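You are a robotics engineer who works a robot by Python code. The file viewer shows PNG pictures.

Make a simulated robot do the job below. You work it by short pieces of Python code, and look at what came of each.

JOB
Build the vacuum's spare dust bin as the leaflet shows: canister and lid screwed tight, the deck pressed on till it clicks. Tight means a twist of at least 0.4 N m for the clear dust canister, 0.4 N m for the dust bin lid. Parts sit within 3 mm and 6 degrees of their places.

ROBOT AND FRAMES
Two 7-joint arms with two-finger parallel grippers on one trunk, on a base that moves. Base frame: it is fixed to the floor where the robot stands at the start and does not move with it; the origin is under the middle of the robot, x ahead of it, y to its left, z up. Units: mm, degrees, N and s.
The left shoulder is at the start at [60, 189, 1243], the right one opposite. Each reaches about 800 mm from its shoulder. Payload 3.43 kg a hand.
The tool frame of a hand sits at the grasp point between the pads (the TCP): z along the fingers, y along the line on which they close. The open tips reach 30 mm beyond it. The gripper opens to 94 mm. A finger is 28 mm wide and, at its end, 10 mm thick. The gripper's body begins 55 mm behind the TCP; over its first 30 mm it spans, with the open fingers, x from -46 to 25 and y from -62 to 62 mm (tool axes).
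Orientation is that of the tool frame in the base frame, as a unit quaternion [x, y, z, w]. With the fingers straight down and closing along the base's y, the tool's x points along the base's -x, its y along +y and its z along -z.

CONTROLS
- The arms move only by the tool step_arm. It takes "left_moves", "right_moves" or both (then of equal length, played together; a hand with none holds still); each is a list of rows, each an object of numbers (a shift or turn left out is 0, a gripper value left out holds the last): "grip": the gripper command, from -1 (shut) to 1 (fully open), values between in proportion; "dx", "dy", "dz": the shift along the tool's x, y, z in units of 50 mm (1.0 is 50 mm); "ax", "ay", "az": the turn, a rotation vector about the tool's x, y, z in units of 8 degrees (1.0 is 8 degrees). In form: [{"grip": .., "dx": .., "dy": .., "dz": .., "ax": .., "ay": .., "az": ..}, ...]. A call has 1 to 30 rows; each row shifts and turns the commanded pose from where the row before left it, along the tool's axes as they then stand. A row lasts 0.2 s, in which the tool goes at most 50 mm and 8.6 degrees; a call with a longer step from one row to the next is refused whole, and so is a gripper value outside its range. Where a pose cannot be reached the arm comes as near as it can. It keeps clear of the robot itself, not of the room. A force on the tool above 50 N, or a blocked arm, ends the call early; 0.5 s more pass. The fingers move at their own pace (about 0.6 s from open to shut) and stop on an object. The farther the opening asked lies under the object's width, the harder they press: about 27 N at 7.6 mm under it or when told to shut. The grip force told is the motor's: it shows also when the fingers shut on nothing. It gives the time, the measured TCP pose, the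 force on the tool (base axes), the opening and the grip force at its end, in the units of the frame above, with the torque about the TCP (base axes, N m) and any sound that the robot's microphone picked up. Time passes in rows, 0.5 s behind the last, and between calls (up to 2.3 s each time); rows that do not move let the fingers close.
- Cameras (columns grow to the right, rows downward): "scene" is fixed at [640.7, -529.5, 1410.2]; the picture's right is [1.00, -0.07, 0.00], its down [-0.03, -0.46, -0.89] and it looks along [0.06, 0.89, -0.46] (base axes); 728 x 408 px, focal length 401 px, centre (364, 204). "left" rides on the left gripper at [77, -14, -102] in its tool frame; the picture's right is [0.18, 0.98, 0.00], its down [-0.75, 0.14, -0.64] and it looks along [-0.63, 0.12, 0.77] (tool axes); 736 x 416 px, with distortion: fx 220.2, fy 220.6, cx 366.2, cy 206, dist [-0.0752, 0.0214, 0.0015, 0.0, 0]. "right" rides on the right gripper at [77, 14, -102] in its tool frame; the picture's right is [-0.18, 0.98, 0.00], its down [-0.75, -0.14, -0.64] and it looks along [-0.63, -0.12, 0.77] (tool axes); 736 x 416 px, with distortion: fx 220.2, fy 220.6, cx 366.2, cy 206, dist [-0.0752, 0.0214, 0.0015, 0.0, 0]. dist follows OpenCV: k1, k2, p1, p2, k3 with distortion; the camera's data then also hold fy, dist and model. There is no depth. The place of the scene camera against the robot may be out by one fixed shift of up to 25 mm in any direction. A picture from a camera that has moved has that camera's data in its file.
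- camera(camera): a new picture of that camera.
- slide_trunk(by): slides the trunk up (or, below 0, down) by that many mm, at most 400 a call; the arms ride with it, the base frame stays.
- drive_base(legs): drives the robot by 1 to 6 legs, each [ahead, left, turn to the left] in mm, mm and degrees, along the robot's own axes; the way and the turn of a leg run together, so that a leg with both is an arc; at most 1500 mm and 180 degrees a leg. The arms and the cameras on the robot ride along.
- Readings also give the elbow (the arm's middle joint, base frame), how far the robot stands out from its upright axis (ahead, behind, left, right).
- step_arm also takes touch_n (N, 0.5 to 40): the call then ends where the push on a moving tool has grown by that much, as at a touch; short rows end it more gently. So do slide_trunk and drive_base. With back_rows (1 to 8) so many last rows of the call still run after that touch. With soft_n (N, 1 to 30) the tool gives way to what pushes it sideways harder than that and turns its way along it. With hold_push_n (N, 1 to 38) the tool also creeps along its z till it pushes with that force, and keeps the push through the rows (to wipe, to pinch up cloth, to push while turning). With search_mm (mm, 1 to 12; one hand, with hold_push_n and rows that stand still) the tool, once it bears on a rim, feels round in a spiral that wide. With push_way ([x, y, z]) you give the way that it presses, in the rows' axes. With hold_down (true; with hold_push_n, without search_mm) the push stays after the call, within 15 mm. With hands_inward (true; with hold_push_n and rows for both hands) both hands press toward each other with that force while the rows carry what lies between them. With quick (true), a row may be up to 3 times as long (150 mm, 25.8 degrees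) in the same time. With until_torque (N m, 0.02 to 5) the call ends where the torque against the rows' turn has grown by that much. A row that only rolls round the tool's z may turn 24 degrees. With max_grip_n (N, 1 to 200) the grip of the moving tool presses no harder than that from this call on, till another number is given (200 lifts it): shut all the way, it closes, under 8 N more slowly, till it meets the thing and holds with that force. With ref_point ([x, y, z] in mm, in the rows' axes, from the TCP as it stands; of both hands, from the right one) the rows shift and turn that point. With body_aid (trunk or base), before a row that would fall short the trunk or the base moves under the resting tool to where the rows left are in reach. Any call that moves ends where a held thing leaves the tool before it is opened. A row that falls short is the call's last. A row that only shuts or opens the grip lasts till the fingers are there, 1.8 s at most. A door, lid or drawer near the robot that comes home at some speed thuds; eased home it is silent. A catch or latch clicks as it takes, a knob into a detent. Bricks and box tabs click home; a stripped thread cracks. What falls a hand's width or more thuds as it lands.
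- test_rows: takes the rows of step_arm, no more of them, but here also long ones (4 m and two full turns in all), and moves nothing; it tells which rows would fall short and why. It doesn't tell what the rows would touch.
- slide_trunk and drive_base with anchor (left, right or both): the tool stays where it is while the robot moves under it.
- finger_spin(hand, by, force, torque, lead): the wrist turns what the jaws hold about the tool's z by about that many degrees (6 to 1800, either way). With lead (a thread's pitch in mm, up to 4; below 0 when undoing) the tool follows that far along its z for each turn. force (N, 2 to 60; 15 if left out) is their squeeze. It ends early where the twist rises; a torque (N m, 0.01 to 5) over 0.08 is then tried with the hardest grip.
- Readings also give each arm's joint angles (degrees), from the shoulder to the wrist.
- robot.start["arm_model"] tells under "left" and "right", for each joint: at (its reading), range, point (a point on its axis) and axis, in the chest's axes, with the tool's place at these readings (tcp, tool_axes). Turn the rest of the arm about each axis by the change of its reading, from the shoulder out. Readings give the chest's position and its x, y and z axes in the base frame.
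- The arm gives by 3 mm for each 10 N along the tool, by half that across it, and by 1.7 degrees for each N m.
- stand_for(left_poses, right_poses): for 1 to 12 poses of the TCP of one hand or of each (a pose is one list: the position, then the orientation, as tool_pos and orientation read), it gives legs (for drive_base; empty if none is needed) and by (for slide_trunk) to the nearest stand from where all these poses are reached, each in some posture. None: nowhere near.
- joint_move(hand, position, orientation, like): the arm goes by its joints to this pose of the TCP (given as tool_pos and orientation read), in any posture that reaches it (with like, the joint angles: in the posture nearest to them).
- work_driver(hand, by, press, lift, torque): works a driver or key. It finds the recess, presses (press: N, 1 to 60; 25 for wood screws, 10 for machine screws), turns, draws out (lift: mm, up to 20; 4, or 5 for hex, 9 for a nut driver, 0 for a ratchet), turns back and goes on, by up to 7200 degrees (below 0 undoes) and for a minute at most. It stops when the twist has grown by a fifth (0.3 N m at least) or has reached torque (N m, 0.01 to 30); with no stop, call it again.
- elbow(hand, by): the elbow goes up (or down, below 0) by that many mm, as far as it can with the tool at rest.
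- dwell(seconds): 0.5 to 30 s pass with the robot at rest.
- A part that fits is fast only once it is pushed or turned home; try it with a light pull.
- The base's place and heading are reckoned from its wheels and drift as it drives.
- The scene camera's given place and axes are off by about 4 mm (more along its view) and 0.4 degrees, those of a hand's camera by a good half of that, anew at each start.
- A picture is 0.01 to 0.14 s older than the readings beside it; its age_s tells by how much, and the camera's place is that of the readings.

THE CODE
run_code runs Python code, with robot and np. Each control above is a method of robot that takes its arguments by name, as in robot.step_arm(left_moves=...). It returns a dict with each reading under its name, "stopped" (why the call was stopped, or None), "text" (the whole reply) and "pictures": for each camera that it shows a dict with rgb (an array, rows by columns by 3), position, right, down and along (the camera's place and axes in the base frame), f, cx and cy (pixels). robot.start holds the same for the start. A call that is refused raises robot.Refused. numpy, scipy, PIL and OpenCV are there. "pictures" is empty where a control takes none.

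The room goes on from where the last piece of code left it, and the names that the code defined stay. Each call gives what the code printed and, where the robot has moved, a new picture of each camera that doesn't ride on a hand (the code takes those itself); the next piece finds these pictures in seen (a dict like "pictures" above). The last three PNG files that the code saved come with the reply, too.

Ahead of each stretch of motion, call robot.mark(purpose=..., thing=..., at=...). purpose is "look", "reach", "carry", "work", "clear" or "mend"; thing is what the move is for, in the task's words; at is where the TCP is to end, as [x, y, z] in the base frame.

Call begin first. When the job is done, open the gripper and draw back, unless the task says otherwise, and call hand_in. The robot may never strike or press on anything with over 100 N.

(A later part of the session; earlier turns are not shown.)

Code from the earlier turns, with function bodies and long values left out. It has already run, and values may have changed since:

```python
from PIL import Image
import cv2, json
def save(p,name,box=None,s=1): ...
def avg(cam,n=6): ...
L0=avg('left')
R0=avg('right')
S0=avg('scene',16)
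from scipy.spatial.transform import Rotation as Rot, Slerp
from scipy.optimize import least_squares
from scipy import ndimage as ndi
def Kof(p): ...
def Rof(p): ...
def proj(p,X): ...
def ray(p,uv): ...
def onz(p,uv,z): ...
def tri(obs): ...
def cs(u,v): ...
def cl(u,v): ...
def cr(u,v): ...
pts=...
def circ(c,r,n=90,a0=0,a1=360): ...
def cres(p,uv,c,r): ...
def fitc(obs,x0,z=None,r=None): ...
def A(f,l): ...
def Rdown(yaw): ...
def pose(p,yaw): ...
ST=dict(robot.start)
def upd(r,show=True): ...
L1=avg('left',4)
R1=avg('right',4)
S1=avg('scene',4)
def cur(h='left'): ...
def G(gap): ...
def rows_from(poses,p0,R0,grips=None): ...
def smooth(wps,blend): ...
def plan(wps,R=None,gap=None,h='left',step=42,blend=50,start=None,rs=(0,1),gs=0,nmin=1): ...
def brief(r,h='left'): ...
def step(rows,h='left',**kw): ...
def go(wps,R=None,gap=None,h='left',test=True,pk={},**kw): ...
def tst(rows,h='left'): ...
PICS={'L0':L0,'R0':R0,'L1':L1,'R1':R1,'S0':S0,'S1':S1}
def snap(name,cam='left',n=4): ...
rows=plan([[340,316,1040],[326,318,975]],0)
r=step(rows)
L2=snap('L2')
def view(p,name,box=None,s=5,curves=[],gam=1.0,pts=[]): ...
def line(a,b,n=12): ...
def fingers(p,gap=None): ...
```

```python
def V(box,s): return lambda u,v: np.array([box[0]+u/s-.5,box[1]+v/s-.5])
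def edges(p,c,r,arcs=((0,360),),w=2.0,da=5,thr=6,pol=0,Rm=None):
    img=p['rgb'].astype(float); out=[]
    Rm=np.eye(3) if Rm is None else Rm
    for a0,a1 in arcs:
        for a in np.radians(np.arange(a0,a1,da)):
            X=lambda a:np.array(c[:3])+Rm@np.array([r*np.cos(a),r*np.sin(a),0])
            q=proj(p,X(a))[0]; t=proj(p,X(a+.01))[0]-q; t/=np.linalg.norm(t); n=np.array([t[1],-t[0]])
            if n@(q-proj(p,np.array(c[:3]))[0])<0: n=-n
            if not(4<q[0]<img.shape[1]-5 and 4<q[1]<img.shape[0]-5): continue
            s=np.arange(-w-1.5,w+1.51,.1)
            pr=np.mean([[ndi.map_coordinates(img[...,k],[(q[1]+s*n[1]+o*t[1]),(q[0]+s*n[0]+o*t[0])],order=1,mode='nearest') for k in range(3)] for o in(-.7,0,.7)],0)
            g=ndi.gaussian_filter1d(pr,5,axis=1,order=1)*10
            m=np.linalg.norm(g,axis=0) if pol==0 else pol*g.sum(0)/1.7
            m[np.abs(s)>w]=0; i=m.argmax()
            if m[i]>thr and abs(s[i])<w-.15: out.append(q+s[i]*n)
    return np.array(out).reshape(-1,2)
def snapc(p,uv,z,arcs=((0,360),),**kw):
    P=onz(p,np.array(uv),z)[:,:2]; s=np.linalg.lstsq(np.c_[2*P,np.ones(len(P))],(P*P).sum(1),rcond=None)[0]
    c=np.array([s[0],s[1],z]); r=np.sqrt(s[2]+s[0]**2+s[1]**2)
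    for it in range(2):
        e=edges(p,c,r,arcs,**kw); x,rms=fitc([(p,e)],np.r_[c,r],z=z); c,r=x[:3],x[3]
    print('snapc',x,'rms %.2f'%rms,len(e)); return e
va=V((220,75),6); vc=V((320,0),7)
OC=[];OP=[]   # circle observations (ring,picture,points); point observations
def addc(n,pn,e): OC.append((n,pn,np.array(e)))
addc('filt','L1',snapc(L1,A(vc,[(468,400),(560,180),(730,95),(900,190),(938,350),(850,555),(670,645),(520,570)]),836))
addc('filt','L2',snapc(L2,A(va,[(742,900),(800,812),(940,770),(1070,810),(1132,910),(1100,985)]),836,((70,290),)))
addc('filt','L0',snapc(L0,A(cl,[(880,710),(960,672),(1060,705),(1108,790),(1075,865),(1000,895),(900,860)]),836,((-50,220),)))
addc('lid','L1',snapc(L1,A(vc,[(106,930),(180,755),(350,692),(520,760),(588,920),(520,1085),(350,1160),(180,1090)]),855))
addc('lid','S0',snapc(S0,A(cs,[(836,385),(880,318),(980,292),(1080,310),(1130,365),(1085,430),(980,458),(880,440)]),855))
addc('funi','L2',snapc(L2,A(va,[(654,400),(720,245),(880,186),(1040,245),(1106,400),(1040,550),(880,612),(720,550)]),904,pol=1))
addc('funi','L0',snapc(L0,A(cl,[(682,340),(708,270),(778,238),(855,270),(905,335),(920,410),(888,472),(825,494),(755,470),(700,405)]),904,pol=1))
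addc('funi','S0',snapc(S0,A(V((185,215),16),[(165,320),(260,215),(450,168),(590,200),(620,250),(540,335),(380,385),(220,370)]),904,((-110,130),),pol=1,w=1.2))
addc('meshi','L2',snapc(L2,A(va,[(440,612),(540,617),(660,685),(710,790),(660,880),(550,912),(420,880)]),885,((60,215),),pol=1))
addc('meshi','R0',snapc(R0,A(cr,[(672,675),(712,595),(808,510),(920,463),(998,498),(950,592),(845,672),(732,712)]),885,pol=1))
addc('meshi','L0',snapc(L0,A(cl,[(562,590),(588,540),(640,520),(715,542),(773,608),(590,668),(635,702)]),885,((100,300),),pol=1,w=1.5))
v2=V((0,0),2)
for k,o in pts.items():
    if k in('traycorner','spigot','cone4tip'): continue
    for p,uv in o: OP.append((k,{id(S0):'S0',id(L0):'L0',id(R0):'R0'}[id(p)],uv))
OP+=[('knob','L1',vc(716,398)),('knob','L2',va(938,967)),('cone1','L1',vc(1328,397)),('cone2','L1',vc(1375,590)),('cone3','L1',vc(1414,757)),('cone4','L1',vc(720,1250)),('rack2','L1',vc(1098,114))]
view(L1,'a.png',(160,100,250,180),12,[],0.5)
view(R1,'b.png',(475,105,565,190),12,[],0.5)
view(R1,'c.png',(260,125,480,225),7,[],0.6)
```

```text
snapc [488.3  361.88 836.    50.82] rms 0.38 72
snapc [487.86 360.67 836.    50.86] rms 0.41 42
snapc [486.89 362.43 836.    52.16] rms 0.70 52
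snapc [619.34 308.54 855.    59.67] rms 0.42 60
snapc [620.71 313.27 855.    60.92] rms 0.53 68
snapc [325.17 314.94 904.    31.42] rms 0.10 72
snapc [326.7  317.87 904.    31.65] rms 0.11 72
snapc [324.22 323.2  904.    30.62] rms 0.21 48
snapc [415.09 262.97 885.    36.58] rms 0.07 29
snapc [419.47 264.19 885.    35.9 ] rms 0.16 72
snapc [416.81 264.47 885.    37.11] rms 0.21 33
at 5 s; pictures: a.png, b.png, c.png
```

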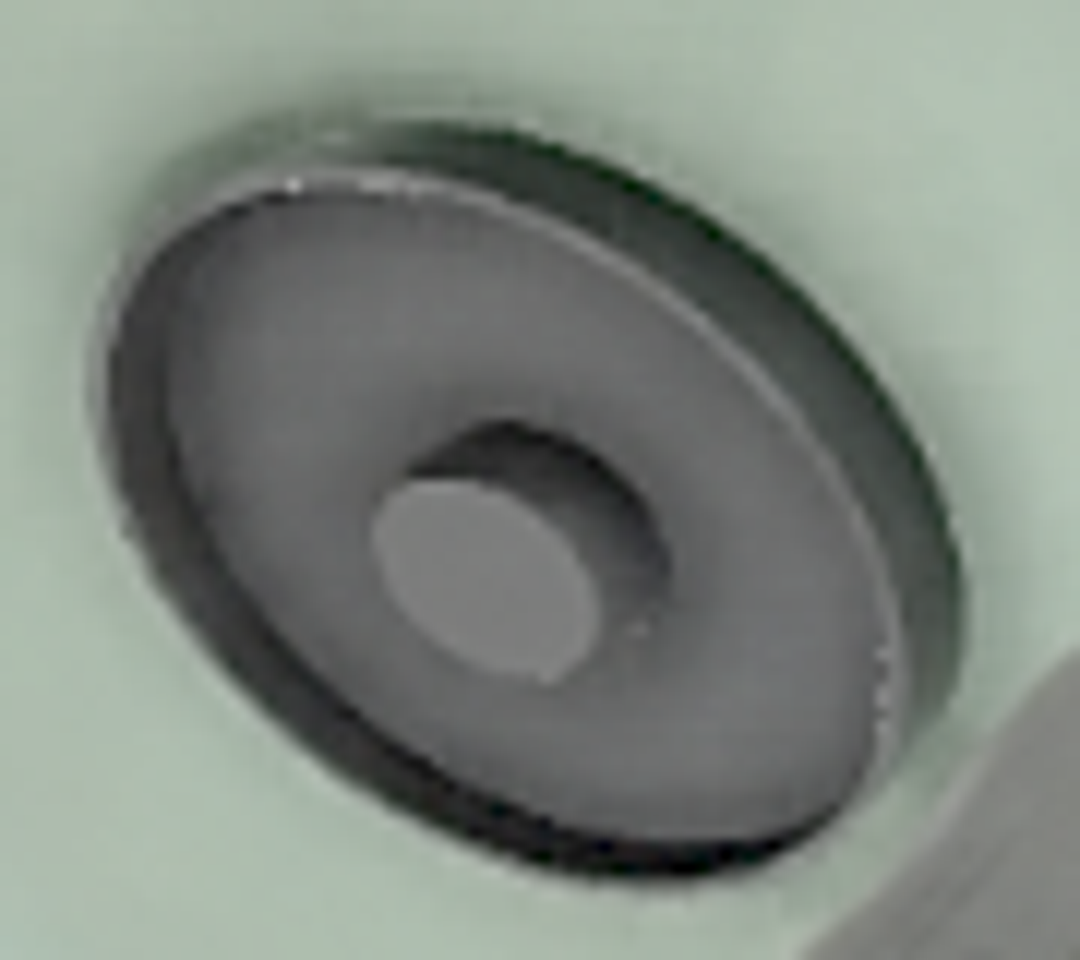

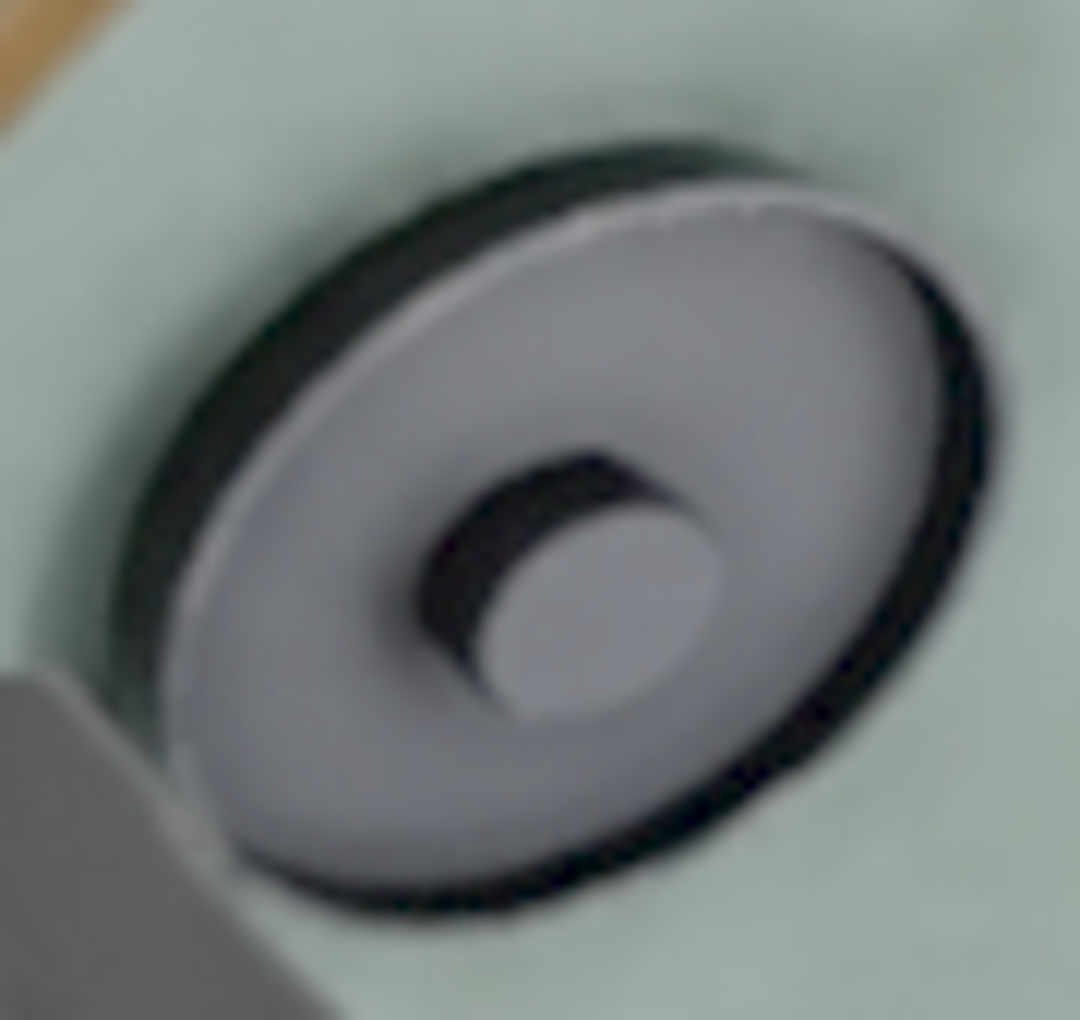

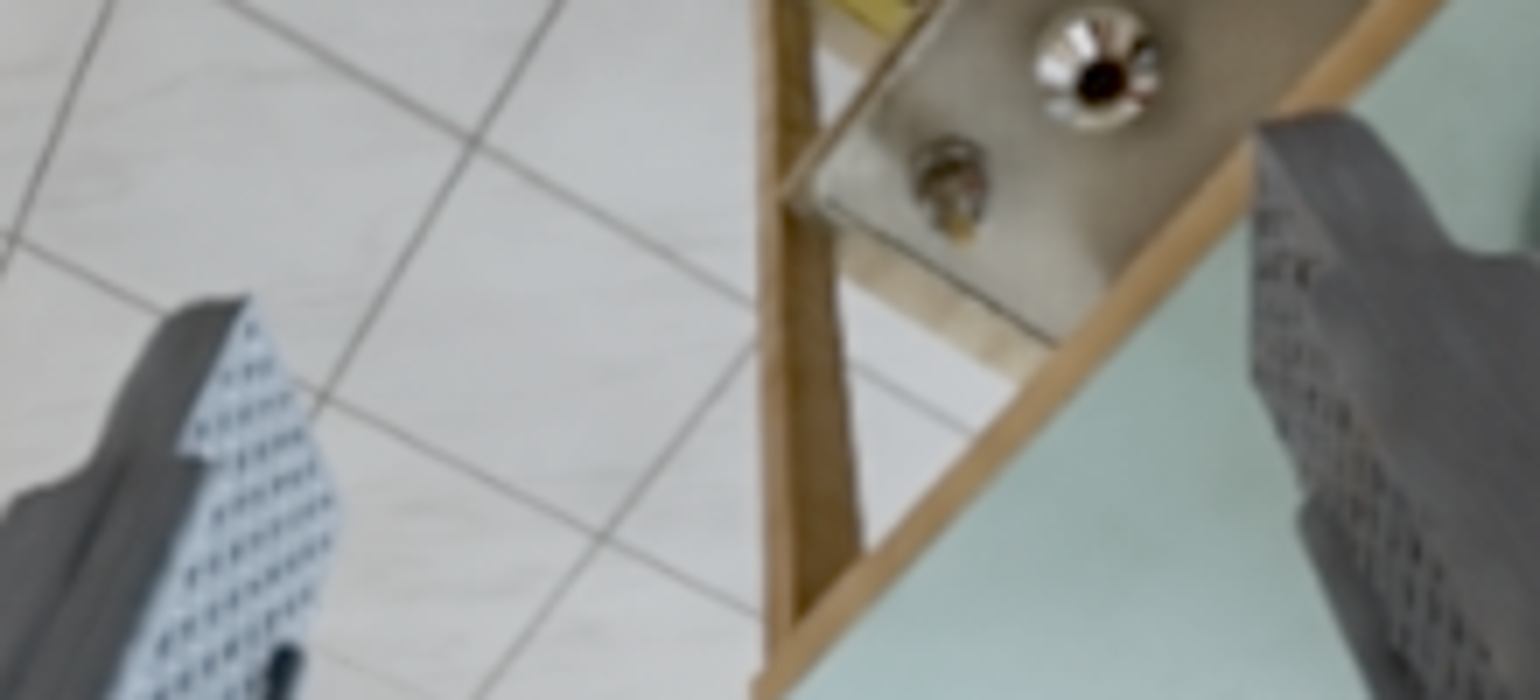

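```python
a_=V((160,100),12); b_=V((475,105),12); c_=V((260,125),7)
OP+=[('spig','L1',a_(486,580)),('spig','R1',b_(598,612)),('spig','S0',cs(1255,949))]
addc('basei','L1',A(a_,[(105,400),(150,262),(230,205),(350,195),(500,222),(650,305),(790,445),(872,600),(880,720),(830,825),(700,885),(560,878),(380,805),(230,680),(135,530)]))
addc('basei','R1',A(b_,[(190,620),(290,425),(450,290),(620,222),(780,210),(900,255),(985,360),(995,480),(930,630),(800,765),(620,880),(440,925),(290,895)]))
addc('basei','S0',snapc(S0,A(cs,[(1054,990),(1096,884),(1172,833),(1250,820),(1367,850),(1440,924),(1460,1000),(1405,1090),(1270,1136),(1134,1100)]),842,((0,180),),pol=1,w=1.2))
FO={'left':[((14,-1),va(433,367)),((-14,-1),va(438,590)),((14,1),va(1313,520)),((-14,1),va(1230,712))],
    'right':[((14,-1),c_(250,295)),((-14,-1),c_(345,510)),((14,1),c_(1255,122)),((-14,1),c_(1253,380))]}
R1['tp'],R1['tR']=np.array([557.0,-262.5,1097.7]),Rot.from_quat([-0.001,1,-0.002,-0.002])
def camtool(p): return dict(p,position=p['tR'].inv().apply(p['position']-p['tp']),right=p['tR'].inv().apply(p['right']),down=p['tR'].inv().apply(p['down']),along=p['tR'].inv().apply(p['along']))
CT={'left':camtool(L2),'right':camtool(R1)}
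for p in (camtool(L1),camtool(L2),camtool(R1)): print(p['position'],Rof(p).T.round(4).tolist())
def setR(p,pos,R): return dict(p,position=pos,right=R[:,0],down=R[:,1],along=R[:,2])
def corr(p,e):
    R=Rof(p); q=setR(p,p['position']+R@e[:3],R@Rot.from_rotvec(np.radians(e[3:6])).as_matrix())
    if len(e)>6:
        q['f']=p['f']*(1+e[6]/100); q['fy']=p.get('fy',p['f'])*(1+e[6]/100); q['cx']=p['cx']+e[7]; q['cy']=p['cy']+e[8]
    return q
PAR={'L':np.zeros(9),'R':np.zeros(9),'S':np.zeros(9),'odo':np.zeros(3),'fin':np.array([14,47,30.])}
SIG={'L':[2.5,2.5,3,.25,.25,.25,.3,.7,.7],'R':[2.5,2.5,3,.25,.25,.25,.3,.7,.7],'S':[12,12,12,.4,.4,.4,.3,.7,.7],'odo':[3,3,.3],'fin':[.5,.4,.7]}
MU={k:v.copy() for k,v in PAR.items()}
def cam(pn,P=None):
    P=PAR if P is None else P
    p=corr(PICS[pn],P[pn[0]])
    if 'n'+pn in P: p=corr(p,P['n'+pn])
    if pn in('L0','R0'):
        Q=Rot.from_euler('z',P['odo'][2],degrees=True).as_matrix(); p=setR(p,Q@p['position']+np.r_[P['odo'][:2],0],Q@Rof(p))
    return p
INIT={'filt':[488,361,836,51],'lid':[619,309,855,60],'funi':[325,315,904,31.5],'meshi':[415,263,885,36.5],'basei':[703,0,842,61]}
def BA(verbose=True):
    for n,pn,e in OC:
        PAR.setdefault(n,np.array(INIT.get(n,[0,0,0,0]),float))
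    for n,pn,e in OP:
        if n not in PAR: PAR[n]=tri([(cam(q),u) for m,q,u in OP if m==n])[0]
    used=sorted({pn for n,pn,e in OC+OP})
    for pn in used:
        if pn[0]!='S' and 'n'+pn not in PAR: PAR['n'+pn]=np.zeros(6);MU['n'+pn]=np.zeros(6);SIG['n'+pn]=[.4,.4,.4,.08,.08,.08]
    ks=list(PAR); ix=np.cumsum([0]+[len(PAR[k]) for k in ks])
    un=lambda x:{k:x[ix[i]:ix[i+1]] for i,k in enumerate(ks)}
    def res(x,det=False):
        P=un(x); cm={pn:cam(pn,P) for pn in used}; o=[]
        for n,pn,e in OC:
            d=cres(cm[pn],e,P[n][:3],P[n][3]); o.append(d/.25*np.sqrt(min(1,10/len(e))))
            if det: print(n,pn,'%.2f'%np.sqrt(np.mean(d**2)),end='; ')
        for n,pn,u in OP:
            d=proj(cm[pn],P[n])[0]-u; o.append(d/.3)
            if det and np.abs(d).max()>.5: print(n,pn,d,end='; ')
        for h in FO:
            c=corr(CT[h],P[h[0].upper()])
            for (sx,sy),u in FO[h]:
                d=proj(c,P['fin']*[np.sign(sx),sy,1])[0]-u; o.append(d/.6)
                if det: print(h,d,end='; ')
        for k in SIG: o.append((P[k]-MU[k])/SIG[k])
        return np.concatenate(o)
    s=least_squares(res,np.concatenate([PAR[k] for k in ks]),loss='soft_l1',f_scale=1.5,max_nfev=12)
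    PAR.update(un(s.x)); sd=un(np.sqrt(np.diag(np.linalg.pinv(s.jac.T@s.jac))))
    if verbose:
        res(s.x,True); print()
        for k in ks: print(k,PAR[k],'+-',sd[k])
import time; t=time.time(); BA(); print(time.time()-t)
```

```text
snapc [703.85  -0.5  842.    61.39] rms 0.11 36
[  75.51  -14.3  -102.7 ] [[0.1848, 0.9828, 0.0003], [-0.7529, 0.1418, -0.6426], [-0.6316, 0.1186, 0.7662]]
[  75.9   -15.7  -100.35] [[0.1848, 0.9828, 0.0008], [-0.7533, 0.1422, -0.6421], [-0.6311, 0.1181, 0.7666]]
[  77.28   14.24 -102.35] [[-0.1859, 0.9826, -0.0018], [-0.7524, -0.1435, -0.6429], [-0.6319, -0.1182, 0.766]]
filt L1 0.39; filt L2 0.42; filt L0 0.74; lid L1 0.41; lid S0 0.54; funi L2 0.14; funi L0 0.27; funi S0 0.38; meshi L2 0.16; meshi R0 0.25; meshi L0 0.27; basei L1 0.24; basei R1 0.38; basei S0 0.23; rack S0 [-0.58 -0.73]; rack2 S0 [ 0.2  -0.56]; cone4 L1 [-0.72  0.22]; left [2.72 0.69]; left [2.32 0.8 ]; left [1.71 0.46]; left [1.33 0.59]; right [ 0.18 -0.24]; right [0.44 0.33]; right [ 0.07 -0.3 ]; right [-0.26 -1.15]; 
L [ 0.67  1.8  -0.38  0.12  0.36  0.16  0.03  0.28 -0.66] +- [0.95 0.76 2.06 0.16 0.18 0.14 0.27 0.62 0.66]
R [-1.51 -1.42 -0.36  0.05  0.36  0.05 -0.22  1.18 -0.31] +- [0.9  0.82 1.97 0.19 0.23 0.13 0.31 0.97 0.65]
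S [ 0.04  0.42  0.2  -0.15 -0.07 -0.08  0.76  0.19 -0.05] +- [3.95 3.75 6.36 0.21 0.22 0.16 0.69 0.7  0.69]
odo [-1.97 -1.63 -0.31] +- [1.12 1.4  0.16]
fin [13.83 48.34 30.22] +- [0.25 0.65 0.7 ]
filt [487.97 362.63 837.36  50.93] +- [1.42 1.15 2.28 0.19]
lid [619.76 309.75 854.59  59.98] +- [1.59 1.24 2.31 0.27]
funi [326.49 316.75 904.07  31.64] +- [1.2  0.92 2.08 0.15]
meshi [415.8  264.36 886.21  36.66] +- [1.26 0.91 2.08 0.16]
basei [702.67  -1.75 843.52  59.91] +- [1.91 1.26 2.43 0.26]
knob [487.45 362.05 852.61] +- [1.42 1.16 2.27]
cone4 [672.57 420.68 881.5 ] +- [1.91 2.07 2.59]
cone1 [460.87 470.2  886.57] +- [1.46 1.41 2.36]
cone2 [489.1  498.89 886.57] +- [1.55 1.58 2.45]
cone3 [516.91 526.93 887.09] +- [1.63 1.76 2.49]
rack [402.95 437.6  871.45] +- [1.65 1.27 3.  ]
rack2 [429.06 412.85 868.71] +- [1.39 1.23 2.39]
spig [701.9   -1.77 849.58] +- [1.93 1.29 2.48]
nL0 [-0.53 -0.25 -0.79  0.03  0.11  0.09] +- [0.6  0.43 0.7  0.07 0.11 0.1 ]
nL1 [-0.64 -0.4   0.14  0.14 -0.09 -0.24] +- [0.61 0.49 0.4  0.11 0.09 0.16]
nL2 [-0.1   0.07  0.06  0.12 -0.07  0.02] +- [0.39 0.39 0.38 0.11 0.09 0.08]
nR0 [-0.18 -0.19 -0.3   0.01  0.29  0.01] +- [0.42 0.42 0.47 0.08 0.17 0.07]
nR1 [-0.02  0.21  0.   -0.08 -0.03  0.03] +- [0.4  0.42 0.4  0.1  0.08 0.08]
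4.8122217655181885
at 5 s; pictures: none, as the robot has not moved
```

```python
CT['left']['position']=np.array([76.6,-14.1,-102.]); CT['right']['position']=np.array([77.,14.1,-102.1])
for nm,h in(('L0','left'),('R0','right')):
    PICS[nm]['tp']=np.array(robot.start[h+'_tool_pos']);PICS[nm]['tR']=Rot.from_quat(robot.start[h+'_orientation'])
Rm=np.mean([Rof(camtool(PICS[k])) for k in('L0','L1','L2')],0); CT['left']=setR(CT['left'],CT['left']['position'],Rm)
def fuse(p,h):
    if 'raw' not in p: p['raw']=(p['position'].copy(),p['tp'].copy(),p['tR'])
    c,t,R=p['raw']
    p['tR']=Rot.from_matrix(Rof(p)@Rof(CT[h]).T)
    o=p['tR'].apply(CT[h]['position']); p['tp']=(t+c-o)/2; p['position']=p['tp']+o
    return c-o-t
for k in('L0','L1','L2'): print(fuse(PICS[k],'left'),PICS[k]['tp'])
for k in('R0','R1'): print(fuse(PICS[k],'right'))
for k in SIG:
    if k[0]=='n': SIG[k]=[.7,.7,.7,.1,.1,.1]
def snap(name,cam='left',n=4):
    h='right' if cam=='right' else 'left'
    p=avg(cam,n); p['tp'],p['tR']=cur(h); p['gap']=ST[h+'_finger_gap']; p['q']=ST[h+'_joint angles']; PICS[name]=p
    if cam!='scene': d=fuse(p,h); print(name,'fused',p['tp'],'diff',d)
    return p
BA()
c2=cam('L2'); f=PAR['funi']
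view(c2,'a.png',(300,75,430,200),10,[circ(f,f[3],40),circ([f[0],f[1],f[2]-10],40,40),circ([f[0],f[1],826],19.5,40)],0.7)
view(cam('S0'),'b.png',(185,215,265,290),14,[circ(f,f[3],40),circ([f[0],f[1],f[2]-10],40,40),circ([f[0],f[1],826],22.5,40)],0.7)
```

```text
[1.35 1.35 0.27] [ 323.28  434.07 1125.73]
[ 1.15 -0.19  0.74] [ 549.37  290.3  1125.87]
[ 0.69 -1.65 -1.67] [325.44 315.97 973.87]
[ 0.74 -0.81  0.73]
[-0.28  0.14  0.25]
filt L1 0.37; filt L2 0.39; filt L0 0.76; lid L1 0.40; lid S0 0.53; funi L2 0.12; funi L0 0.15; funi S0 0.32; meshi L2 0.11; meshi R0 0.18; meshi L0 0.24; basei L1 0.19; basei R1 0.36; basei S0 0.11; left [ 0.07 -0.03]; left [-0.07  0.29]; left [ 0.17 -0.24]; left [-0.19  0.12]; right [ 0.08 -0.08]; right [0.21 0.37]; right [0.04 0.18]; right [-0.41 -0.82]; 
L [-0.02  0.98  4.32  0.02  0.16  0.15  0.09 -1.   -0.47] +- [0.59 0.7  1.59 0.16 0.16 0.12 0.28 0.78 0.63]
R [-1.73 -2.19  1.05 -0.09  0.31 -0.06  0.14  0.29 -0.41] +- [0.7  0.78 1.58 0.19 0.18 0.13 0.28 0.66 0.66]
S [ 2.23 14.87 16.    0.43 -0.07 -0.08  0.03  0.1   0.13] +- [3.63 3.71 4.07 0.22 0.2  0.16 0.3  0.68 0.7 ]
odo [-1.63 -0.69 -0.19] +- [1.22 1.44 0.15]
fin [13.56 47.45 29.72] +- [0.21 0.46 0.71]
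filt [490.94 364.95 833.54  50.95] +- [1.24 1.01 2.01 0.19]
lid [622.99 312.05 849.2   60.2 ] +- [1.41 1.14 2.04 0.26]
funi [329.83 318.47 898.55  31.92] +- [1.05 0.7  1.81 0.15]
meshi [418.24 266.48 882.66  36.57] +- [1.11 0.73 1.79 0.14]
basei [704.65  -0.77 838.77  59.93] +- [1.77 1.16 2.19 0.25]
knob [490.52 364.55 848.68] +- [1.24 1.01 1.99]
cone4 [675.56 423.83 877.39] +- [1.69 1.65 2.24]
cone1 [464.32 473.1  881.29] +- [1.27 1.24 2.07]
cone2 [492.66 501.79 881.41] +- [1.33 1.45 2.17]
cone3 [520.58 529.78 882.26] +- [1.41 1.6  2.21]
rack [407.47 439.85 864.35] +- [1.3  1.1  2.14]
rack2 [432.32 415.61 863.16] +- [1.2  1.04 2.09]
spig [704.08  -0.31 844.38] +- [1.79 1.19 2.24]
nL0 [-0.09  0.17 -0.18 -0.08  0.06  0.12] +- [0.68 0.65 0.63 0.1  0.1  0.12]
nL1 [-0.1  -0.28 -0.25  0.02 -0.06 -0.05] +- [0.61 0.63 0.64 0.09 0.09 0.09]
nL2 [ 0.17 -0.07  0.78  0.08  0.02 -0.01] +- [0.61 0.62 0.71 0.1  0.09 0.1 ]
nR0 [ 0.02  0.23 -0.52 -0.04  0.13  0.05] +- [0.68 0.67 0.78 0.1  0.12 0.1 ]
nR1 [-0.03 -0.03  0.21  0.01 -0.06 -0.03] +- [0.68 0.65 0.69 0.09 0.1  0.1 ]
at 5 s; pictures: a.png, b.png
```

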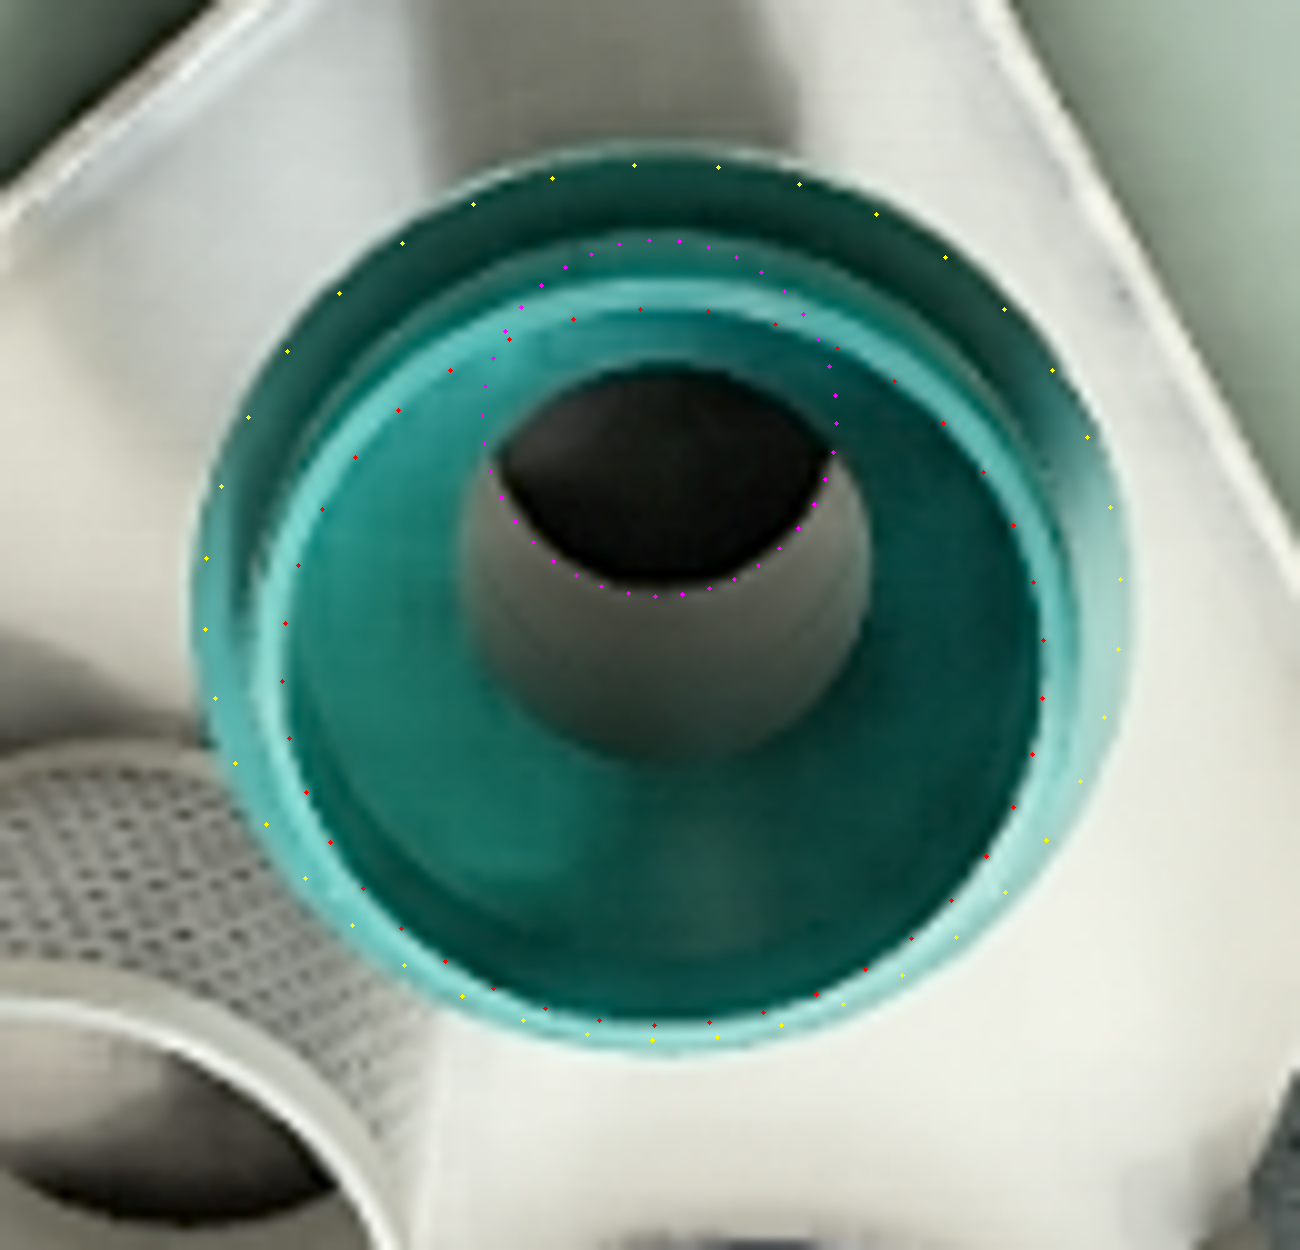

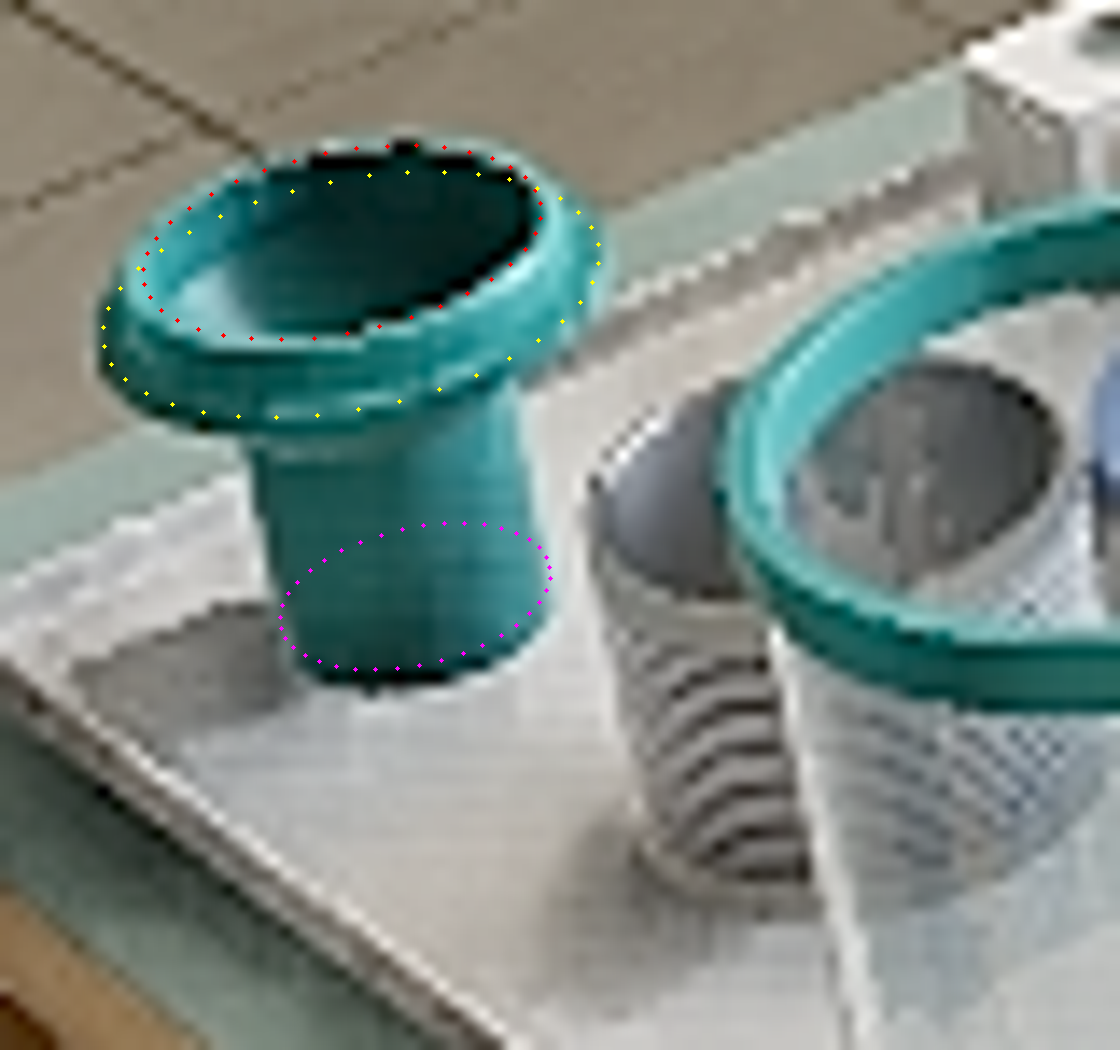

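```python
def toolpose(pn):
    # tool pose consistent with the fitted camera of that picture
    c=cam(pn); ct=corr(CT['left'],PAR['L']); R=Rot.from_matrix(Rof(c)@Rof(ct).T)
    return c['position']-R.apply(ct['position']),R
print(toolpose('L2')[0])
go([[329.8,318.5,950],[329.8,318.5,908]],0,pk=dict(start=toolpose('L2'),step=25))
snap('L3'); c=cam('L3'); f=PAR['funi']
e=edges(c,f,f[3],((-40,40),(130,230),(50,130),(230,310)),w=3,pol=1); print(fitc([(c,e)],f,r=f[3]),len(e))
view(c,'a.png',(230,100,500,280),5,[circ(f,f[3],40)],0.7,[e])
```

```text
[325.71 316.25 973.12]
t 6.4 pos [326.3 322.7 925.3] yaw 0.72 lean(xy) 0.89 4.24 F [-8.9, 3.6, 40.3] M [2.13, 0.25, 0.48] gap 94.2 gf 0.4 q [81.4, 23.6, 50.3, 104.8, -2.1, -3.0, -78.7] chest [224.1, -144.4, 1242.6] STOP None
   >> left joints allow a turn about the tool's z of: [250.0, -360.0]
L3 fused [326.75 322.45 924.85] diff [ 0.9 -0.5 -0.9]
(array([329.62, 316.67, 896.77,  31.92]), np.float64(1.8455507862464815)) 14
at 6 s; pictures: scene, a.png
```

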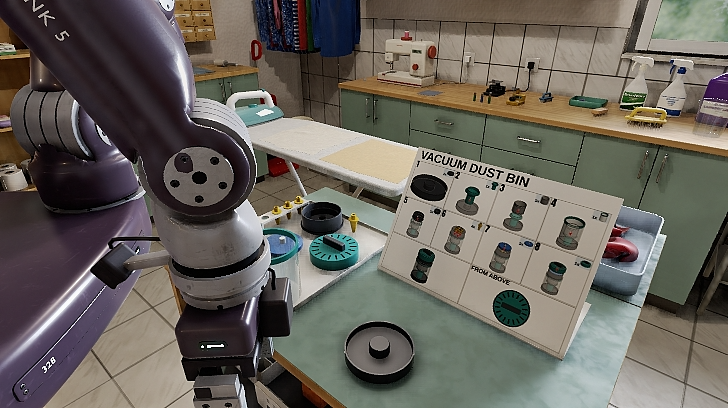

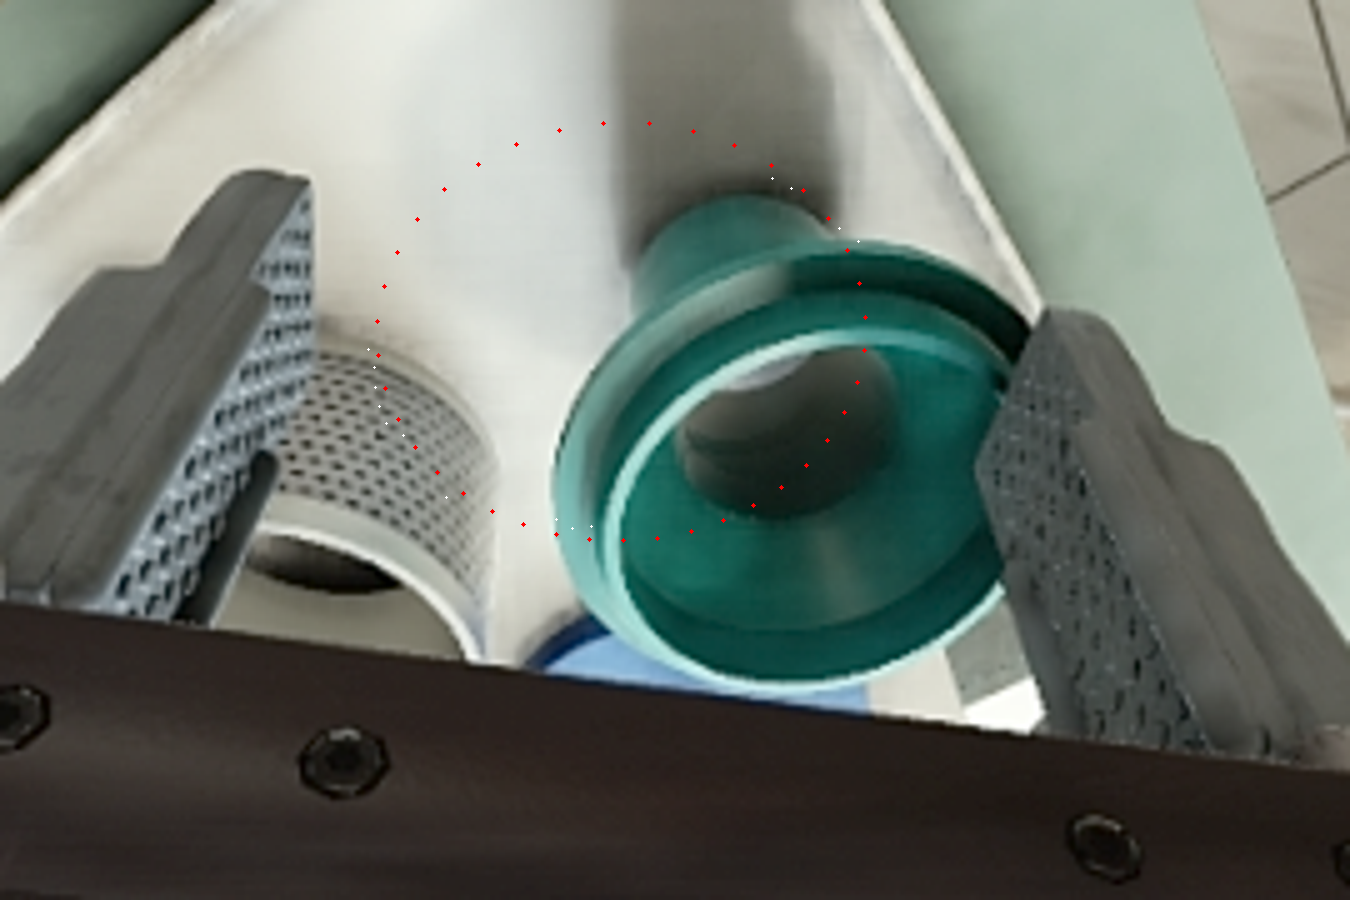

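```python
c=cam('L3'); v=V((230,100),5)
cv=[circ(PAR[k],PAR[k][3],40) for k in('funi','meshi','filt')]
view(c,'a.png',None,2,cv,0.8)
e=snapc(c,A(v,[(622,530),(680,420),(780,358),(870,343),(960,360),(950,620),(800,682),(680,650)]),898.5,((140,400),),pol=1)
print(fitc([(c,e)],[345,345,898,32],r=31.92))
x=fitc([(c,e)],[345,345,898,32],r=31.92)[0]
view(c,'b.png',(330,120,460,250),9,[circ(x,x[3],40),circ([x[0],x[1],x[2]-10],41,40),circ([x[0],x[1],x[2]-77],22,40)],0.7)
print(ST['text'])
```

```text
snapc [356.31 356.21 898.5   34.05] rms 0.53 46
(array([349.82, 352.75, 906.19,  31.92]), np.float64(0.5332333899761373))
time: 6.4
left_tool_pos: [326.3, 322.7, 925.3]
left_orientation: [-0.006, 0.999, 0.037, 0.008]
left_contact_force: [-8.9, 3.6, 40.3]
left_moment: [2.13, 0.25, 0.48]
left_finger_gap: 94.2
left_grasp_force: 0.4
left_joint angles: [81.4, 23.6, 50.3, 104.8, -2.1, -3.0, -78.7]
left_elbow: [320.9, 268.2, 1398.2]
right_tool_pos: [551.6, -265.3, 1097.0]
right_orientation: [-0.001, 1.0, 0.0, 0.0]
right_contact_force: [-0.1, 0.2, 0.0]
right_moment: [-0.02, 0.04, -0.02]
right_finger_gap: 93.8
right_grasp_force: 0.1
right_joint angles: [-14.3, 12.1, 10.7, 131.2, -0.1, 26.0, 14.4]
right_elbow: [409.4, -299.1, 1527.7]
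left joints allow a turn about the tool's z of: [250.0, -360.0]
trunk travel left (down, up): [-815.0, 175.0]
robot x, y, heading: [225.5, -138.4, 0.1]
stands out: [375.0, 246.0, 528.0, 271.0]
chest position: [224.1, -144.4, 1242.6]
chest axes: [[1.0, 0.0015, 0.0015], [-0.0015, 1.0, 0.0019], [-0.0015, -0.0019, 1.0]]
at 6 s; pictures: a.png, b.png
```

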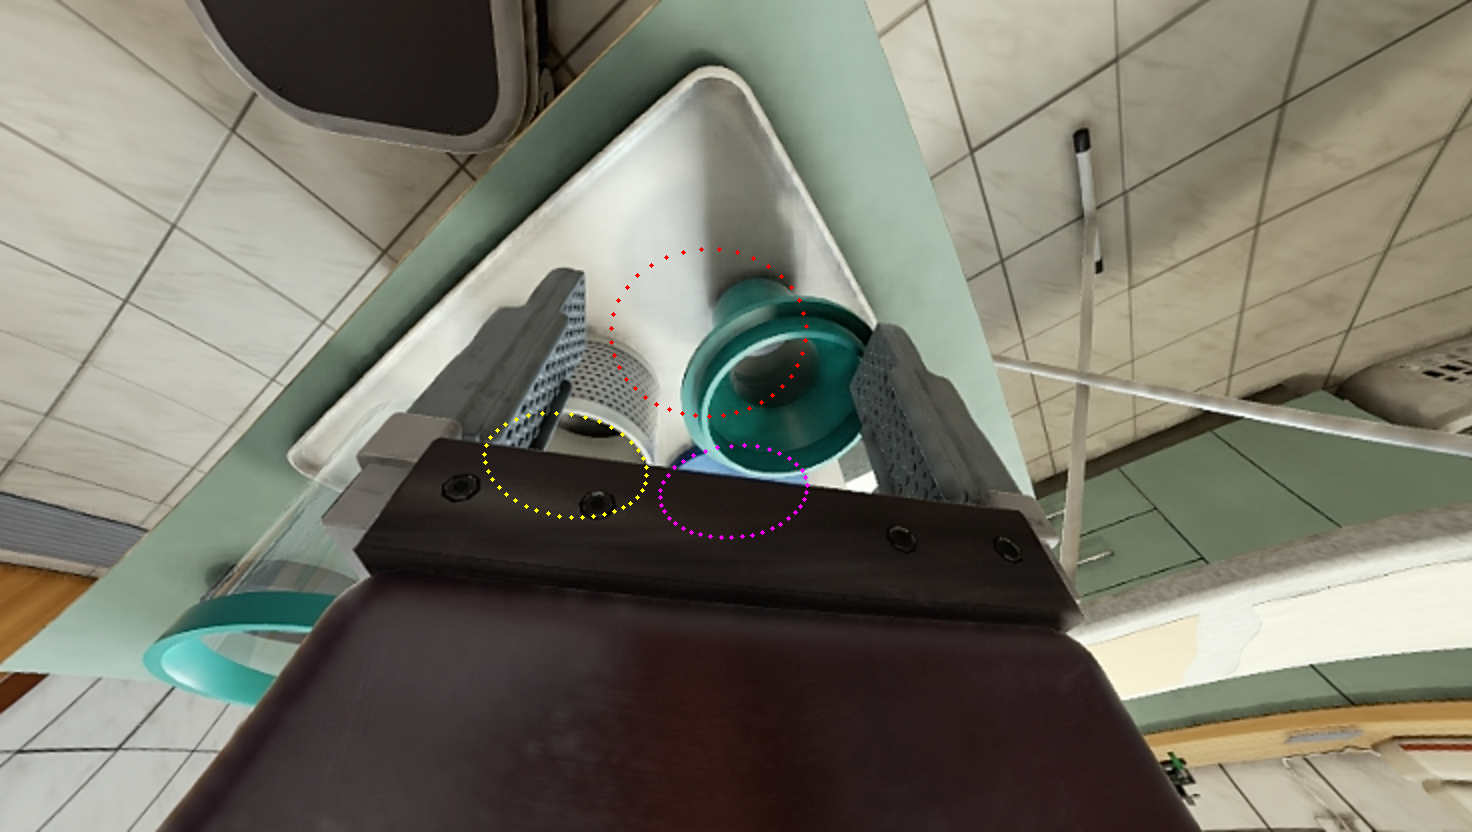

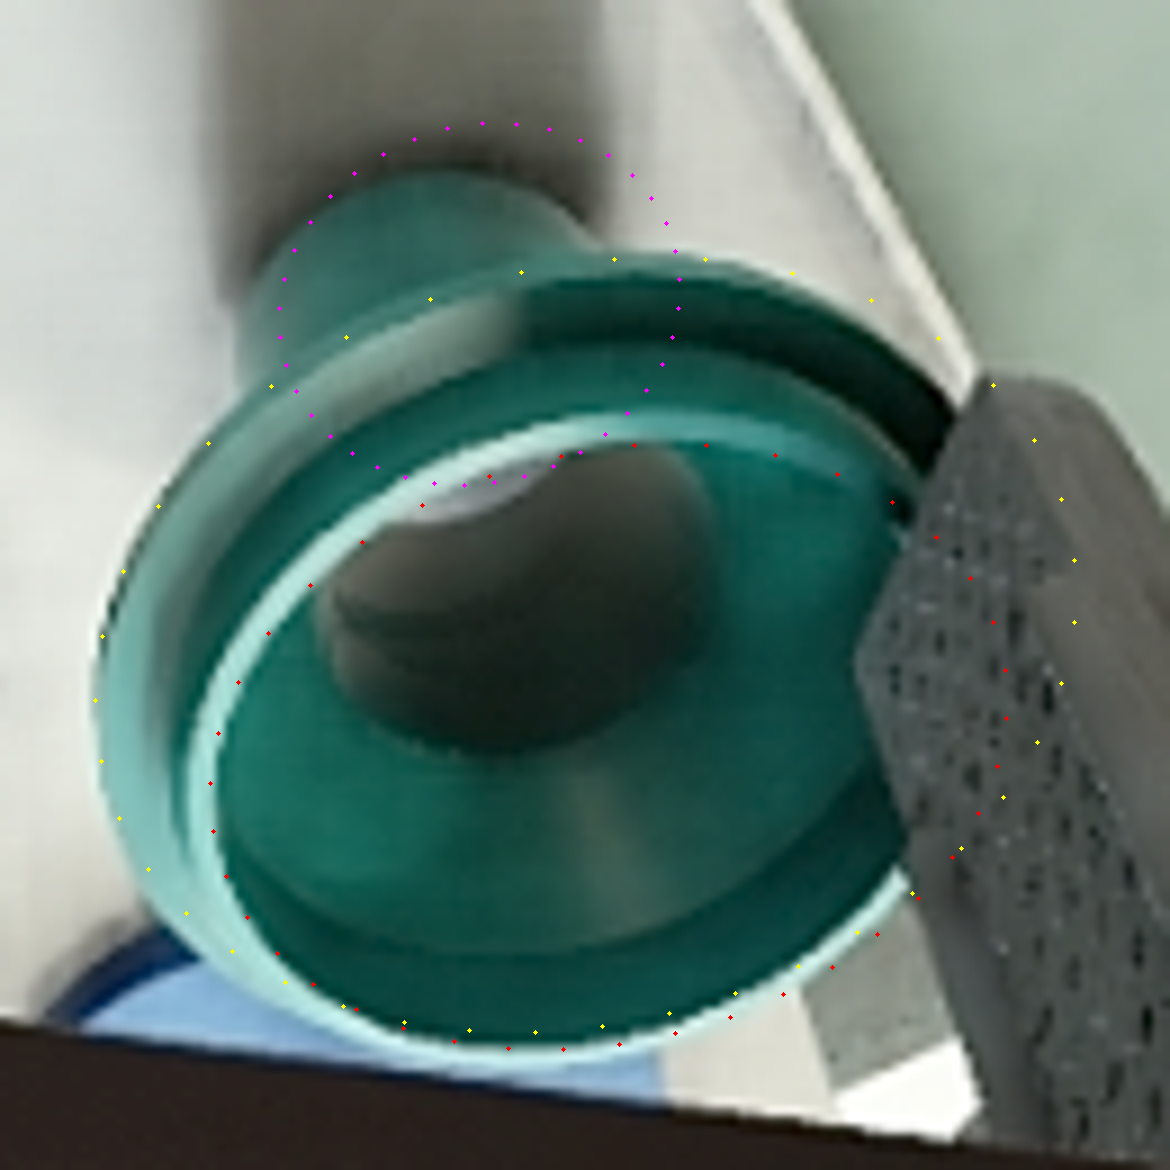

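```python
def tiltR(tx,ty): return Rot.from_rotvec(np.radians([-ty,tx,0])).as_matrix()   # top leans toward +x by tx, +y by ty
def rig(p,o,Rm):  # camera in the object's frame
    return setR(p,Rm.T@(p['position']-o),Rm.T@Rof(p))
def fitbody(obs,x0,prior=None,sig=.25):
    # obs: (cam, points, dz, r); x: x,y,z,tx,ty
    def res(x):
        Rm=tiltR(x[3],x[4]); o=[cres(rig(p,x[:3],Rm),e,np.array([0,0,dz]),r)/sig*np.sqrt(min(1,10/len(e))) for p,e,dz,r in obs]
        if prior is not None: o.append((x-prior[0])/prior[1])
        return np.concatenate(o)
    s=least_squares(res,np.array(x0,float),loss='soft_l1'); x=s.x
    print('body',x,'+-',np.sqrt(np.diag(np.linalg.pinv(s.jac.T@s.jac))),'rms',[round(float(np.sqrt(np.mean(cres(rig(p,x[:3],tiltR(*x[3:5])),e,np.array([0,0,dz]),r)**2))),2) for p,e,dz,r in obs])
    return x
def bring(x,dz,r,n=40): return circ([0,0,dz],r,n)@tiltR(x[3],x[4]).T+x[:3]
v=V((330,120),9)
e1=A(v,[(218,800),(265,655),(360,548),(480,480),(650,443),(800,468),(260,930),(370,1015),(520,1047),(700,1010),(850,918)])
e2=A(v,[(250,295),(320,212),(440,168),(540,195)])
x=fitbody([(c,e1,0,31.92),(c,e2,-77,22)],[355,355,898,0,0])
view(c,'b.png',(330,120,460,250),7,[bring(x,0,31.9),bring(x,-10,41),bring(x,-77,22)],0.7)
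# tray corner and floor marks in L2 / L3
print(onz(cam('L2'),[[742/2,77/2],[375/2,405/2]],830),onz(c,[[716/2,66/2],[288/2,455/2]],830))
print(onz(cam('L2'),[[1106/2,150/2],[998/2,163/2]],0),onz(c,[[1081/2,138/2],[982/2,148/2]],0))
print(onz(cam('L2'),[[139/2,587/2],[885/2,68/2]],817),onz(c,[[0,668/2],[932/2,180/2]],817))
```

```text
body [354.31 354.18 900.06  -3.21   3.32] +- [0.26 0.13 0.34 0.16 0.2 ] rms [0.15, 0.14]
[[257.79 309.92 830.  ]
 [492.53  82.76 830.  ]] [[258.26 311.36 830.  ]
 [487.34  86.01 830.  ]]
[[ 236.28 1151.03    0.  ]
 [ 312.78  925.28    0.  ]] [[ 238.81 1165.31    0.  ]
 [ 306.36  949.63    0.  ]]
[[ 865.19 -316.34  817.  ]
 [ 241.21  375.88  817.  ]] [[ 852.46 -299.9   817.  ]
 [ 279.97  414.6   817.  ]]
at 6 s; pictures: b.png
```

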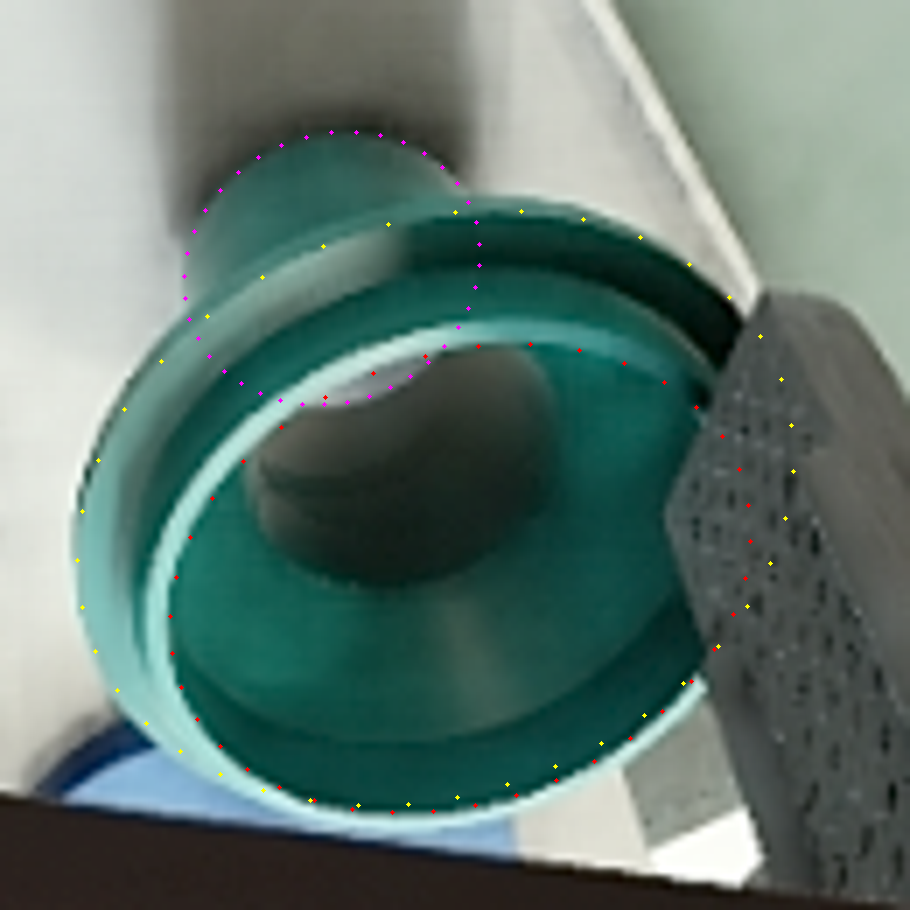

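```python
robot.mark(purpose='mend',thing='teal funnel core',at=[330,318,948])
step([dict(dz=-d/50) for d in (5,5,4,3,3,4,7,9)])
snap('L4'); c=cam('L4')
cv=[circ(PAR[k],PAR[k][3],40) for k in('meshi','filt')]+[circ([358.6,349.7,898.5],31.9,40)]
view(c,'a.png',None,2,cv,0.8)
```

```text
t 8.4 pos [328.9 319.6 950.1] yaw -0.23 lean(xy) 0.23 -0.00 F [0.1, -0.8, 0.7] M [0.01, 0.0, 0.02] gap 94.2 gf 0.0 q [81.2, 21.8, 44.5, 109.0, 2.2, 4.6, -83.5] chest [227.0, -140.6, 1242.5] STOP None
   >> left joints allow a turn about the tool's z of: [90.0, -360.0]
L4 fused [329.3  319.43 950.37] diff [ 0.8  -0.34  0.54]
at 8 s; pictures: scene, a.png
```

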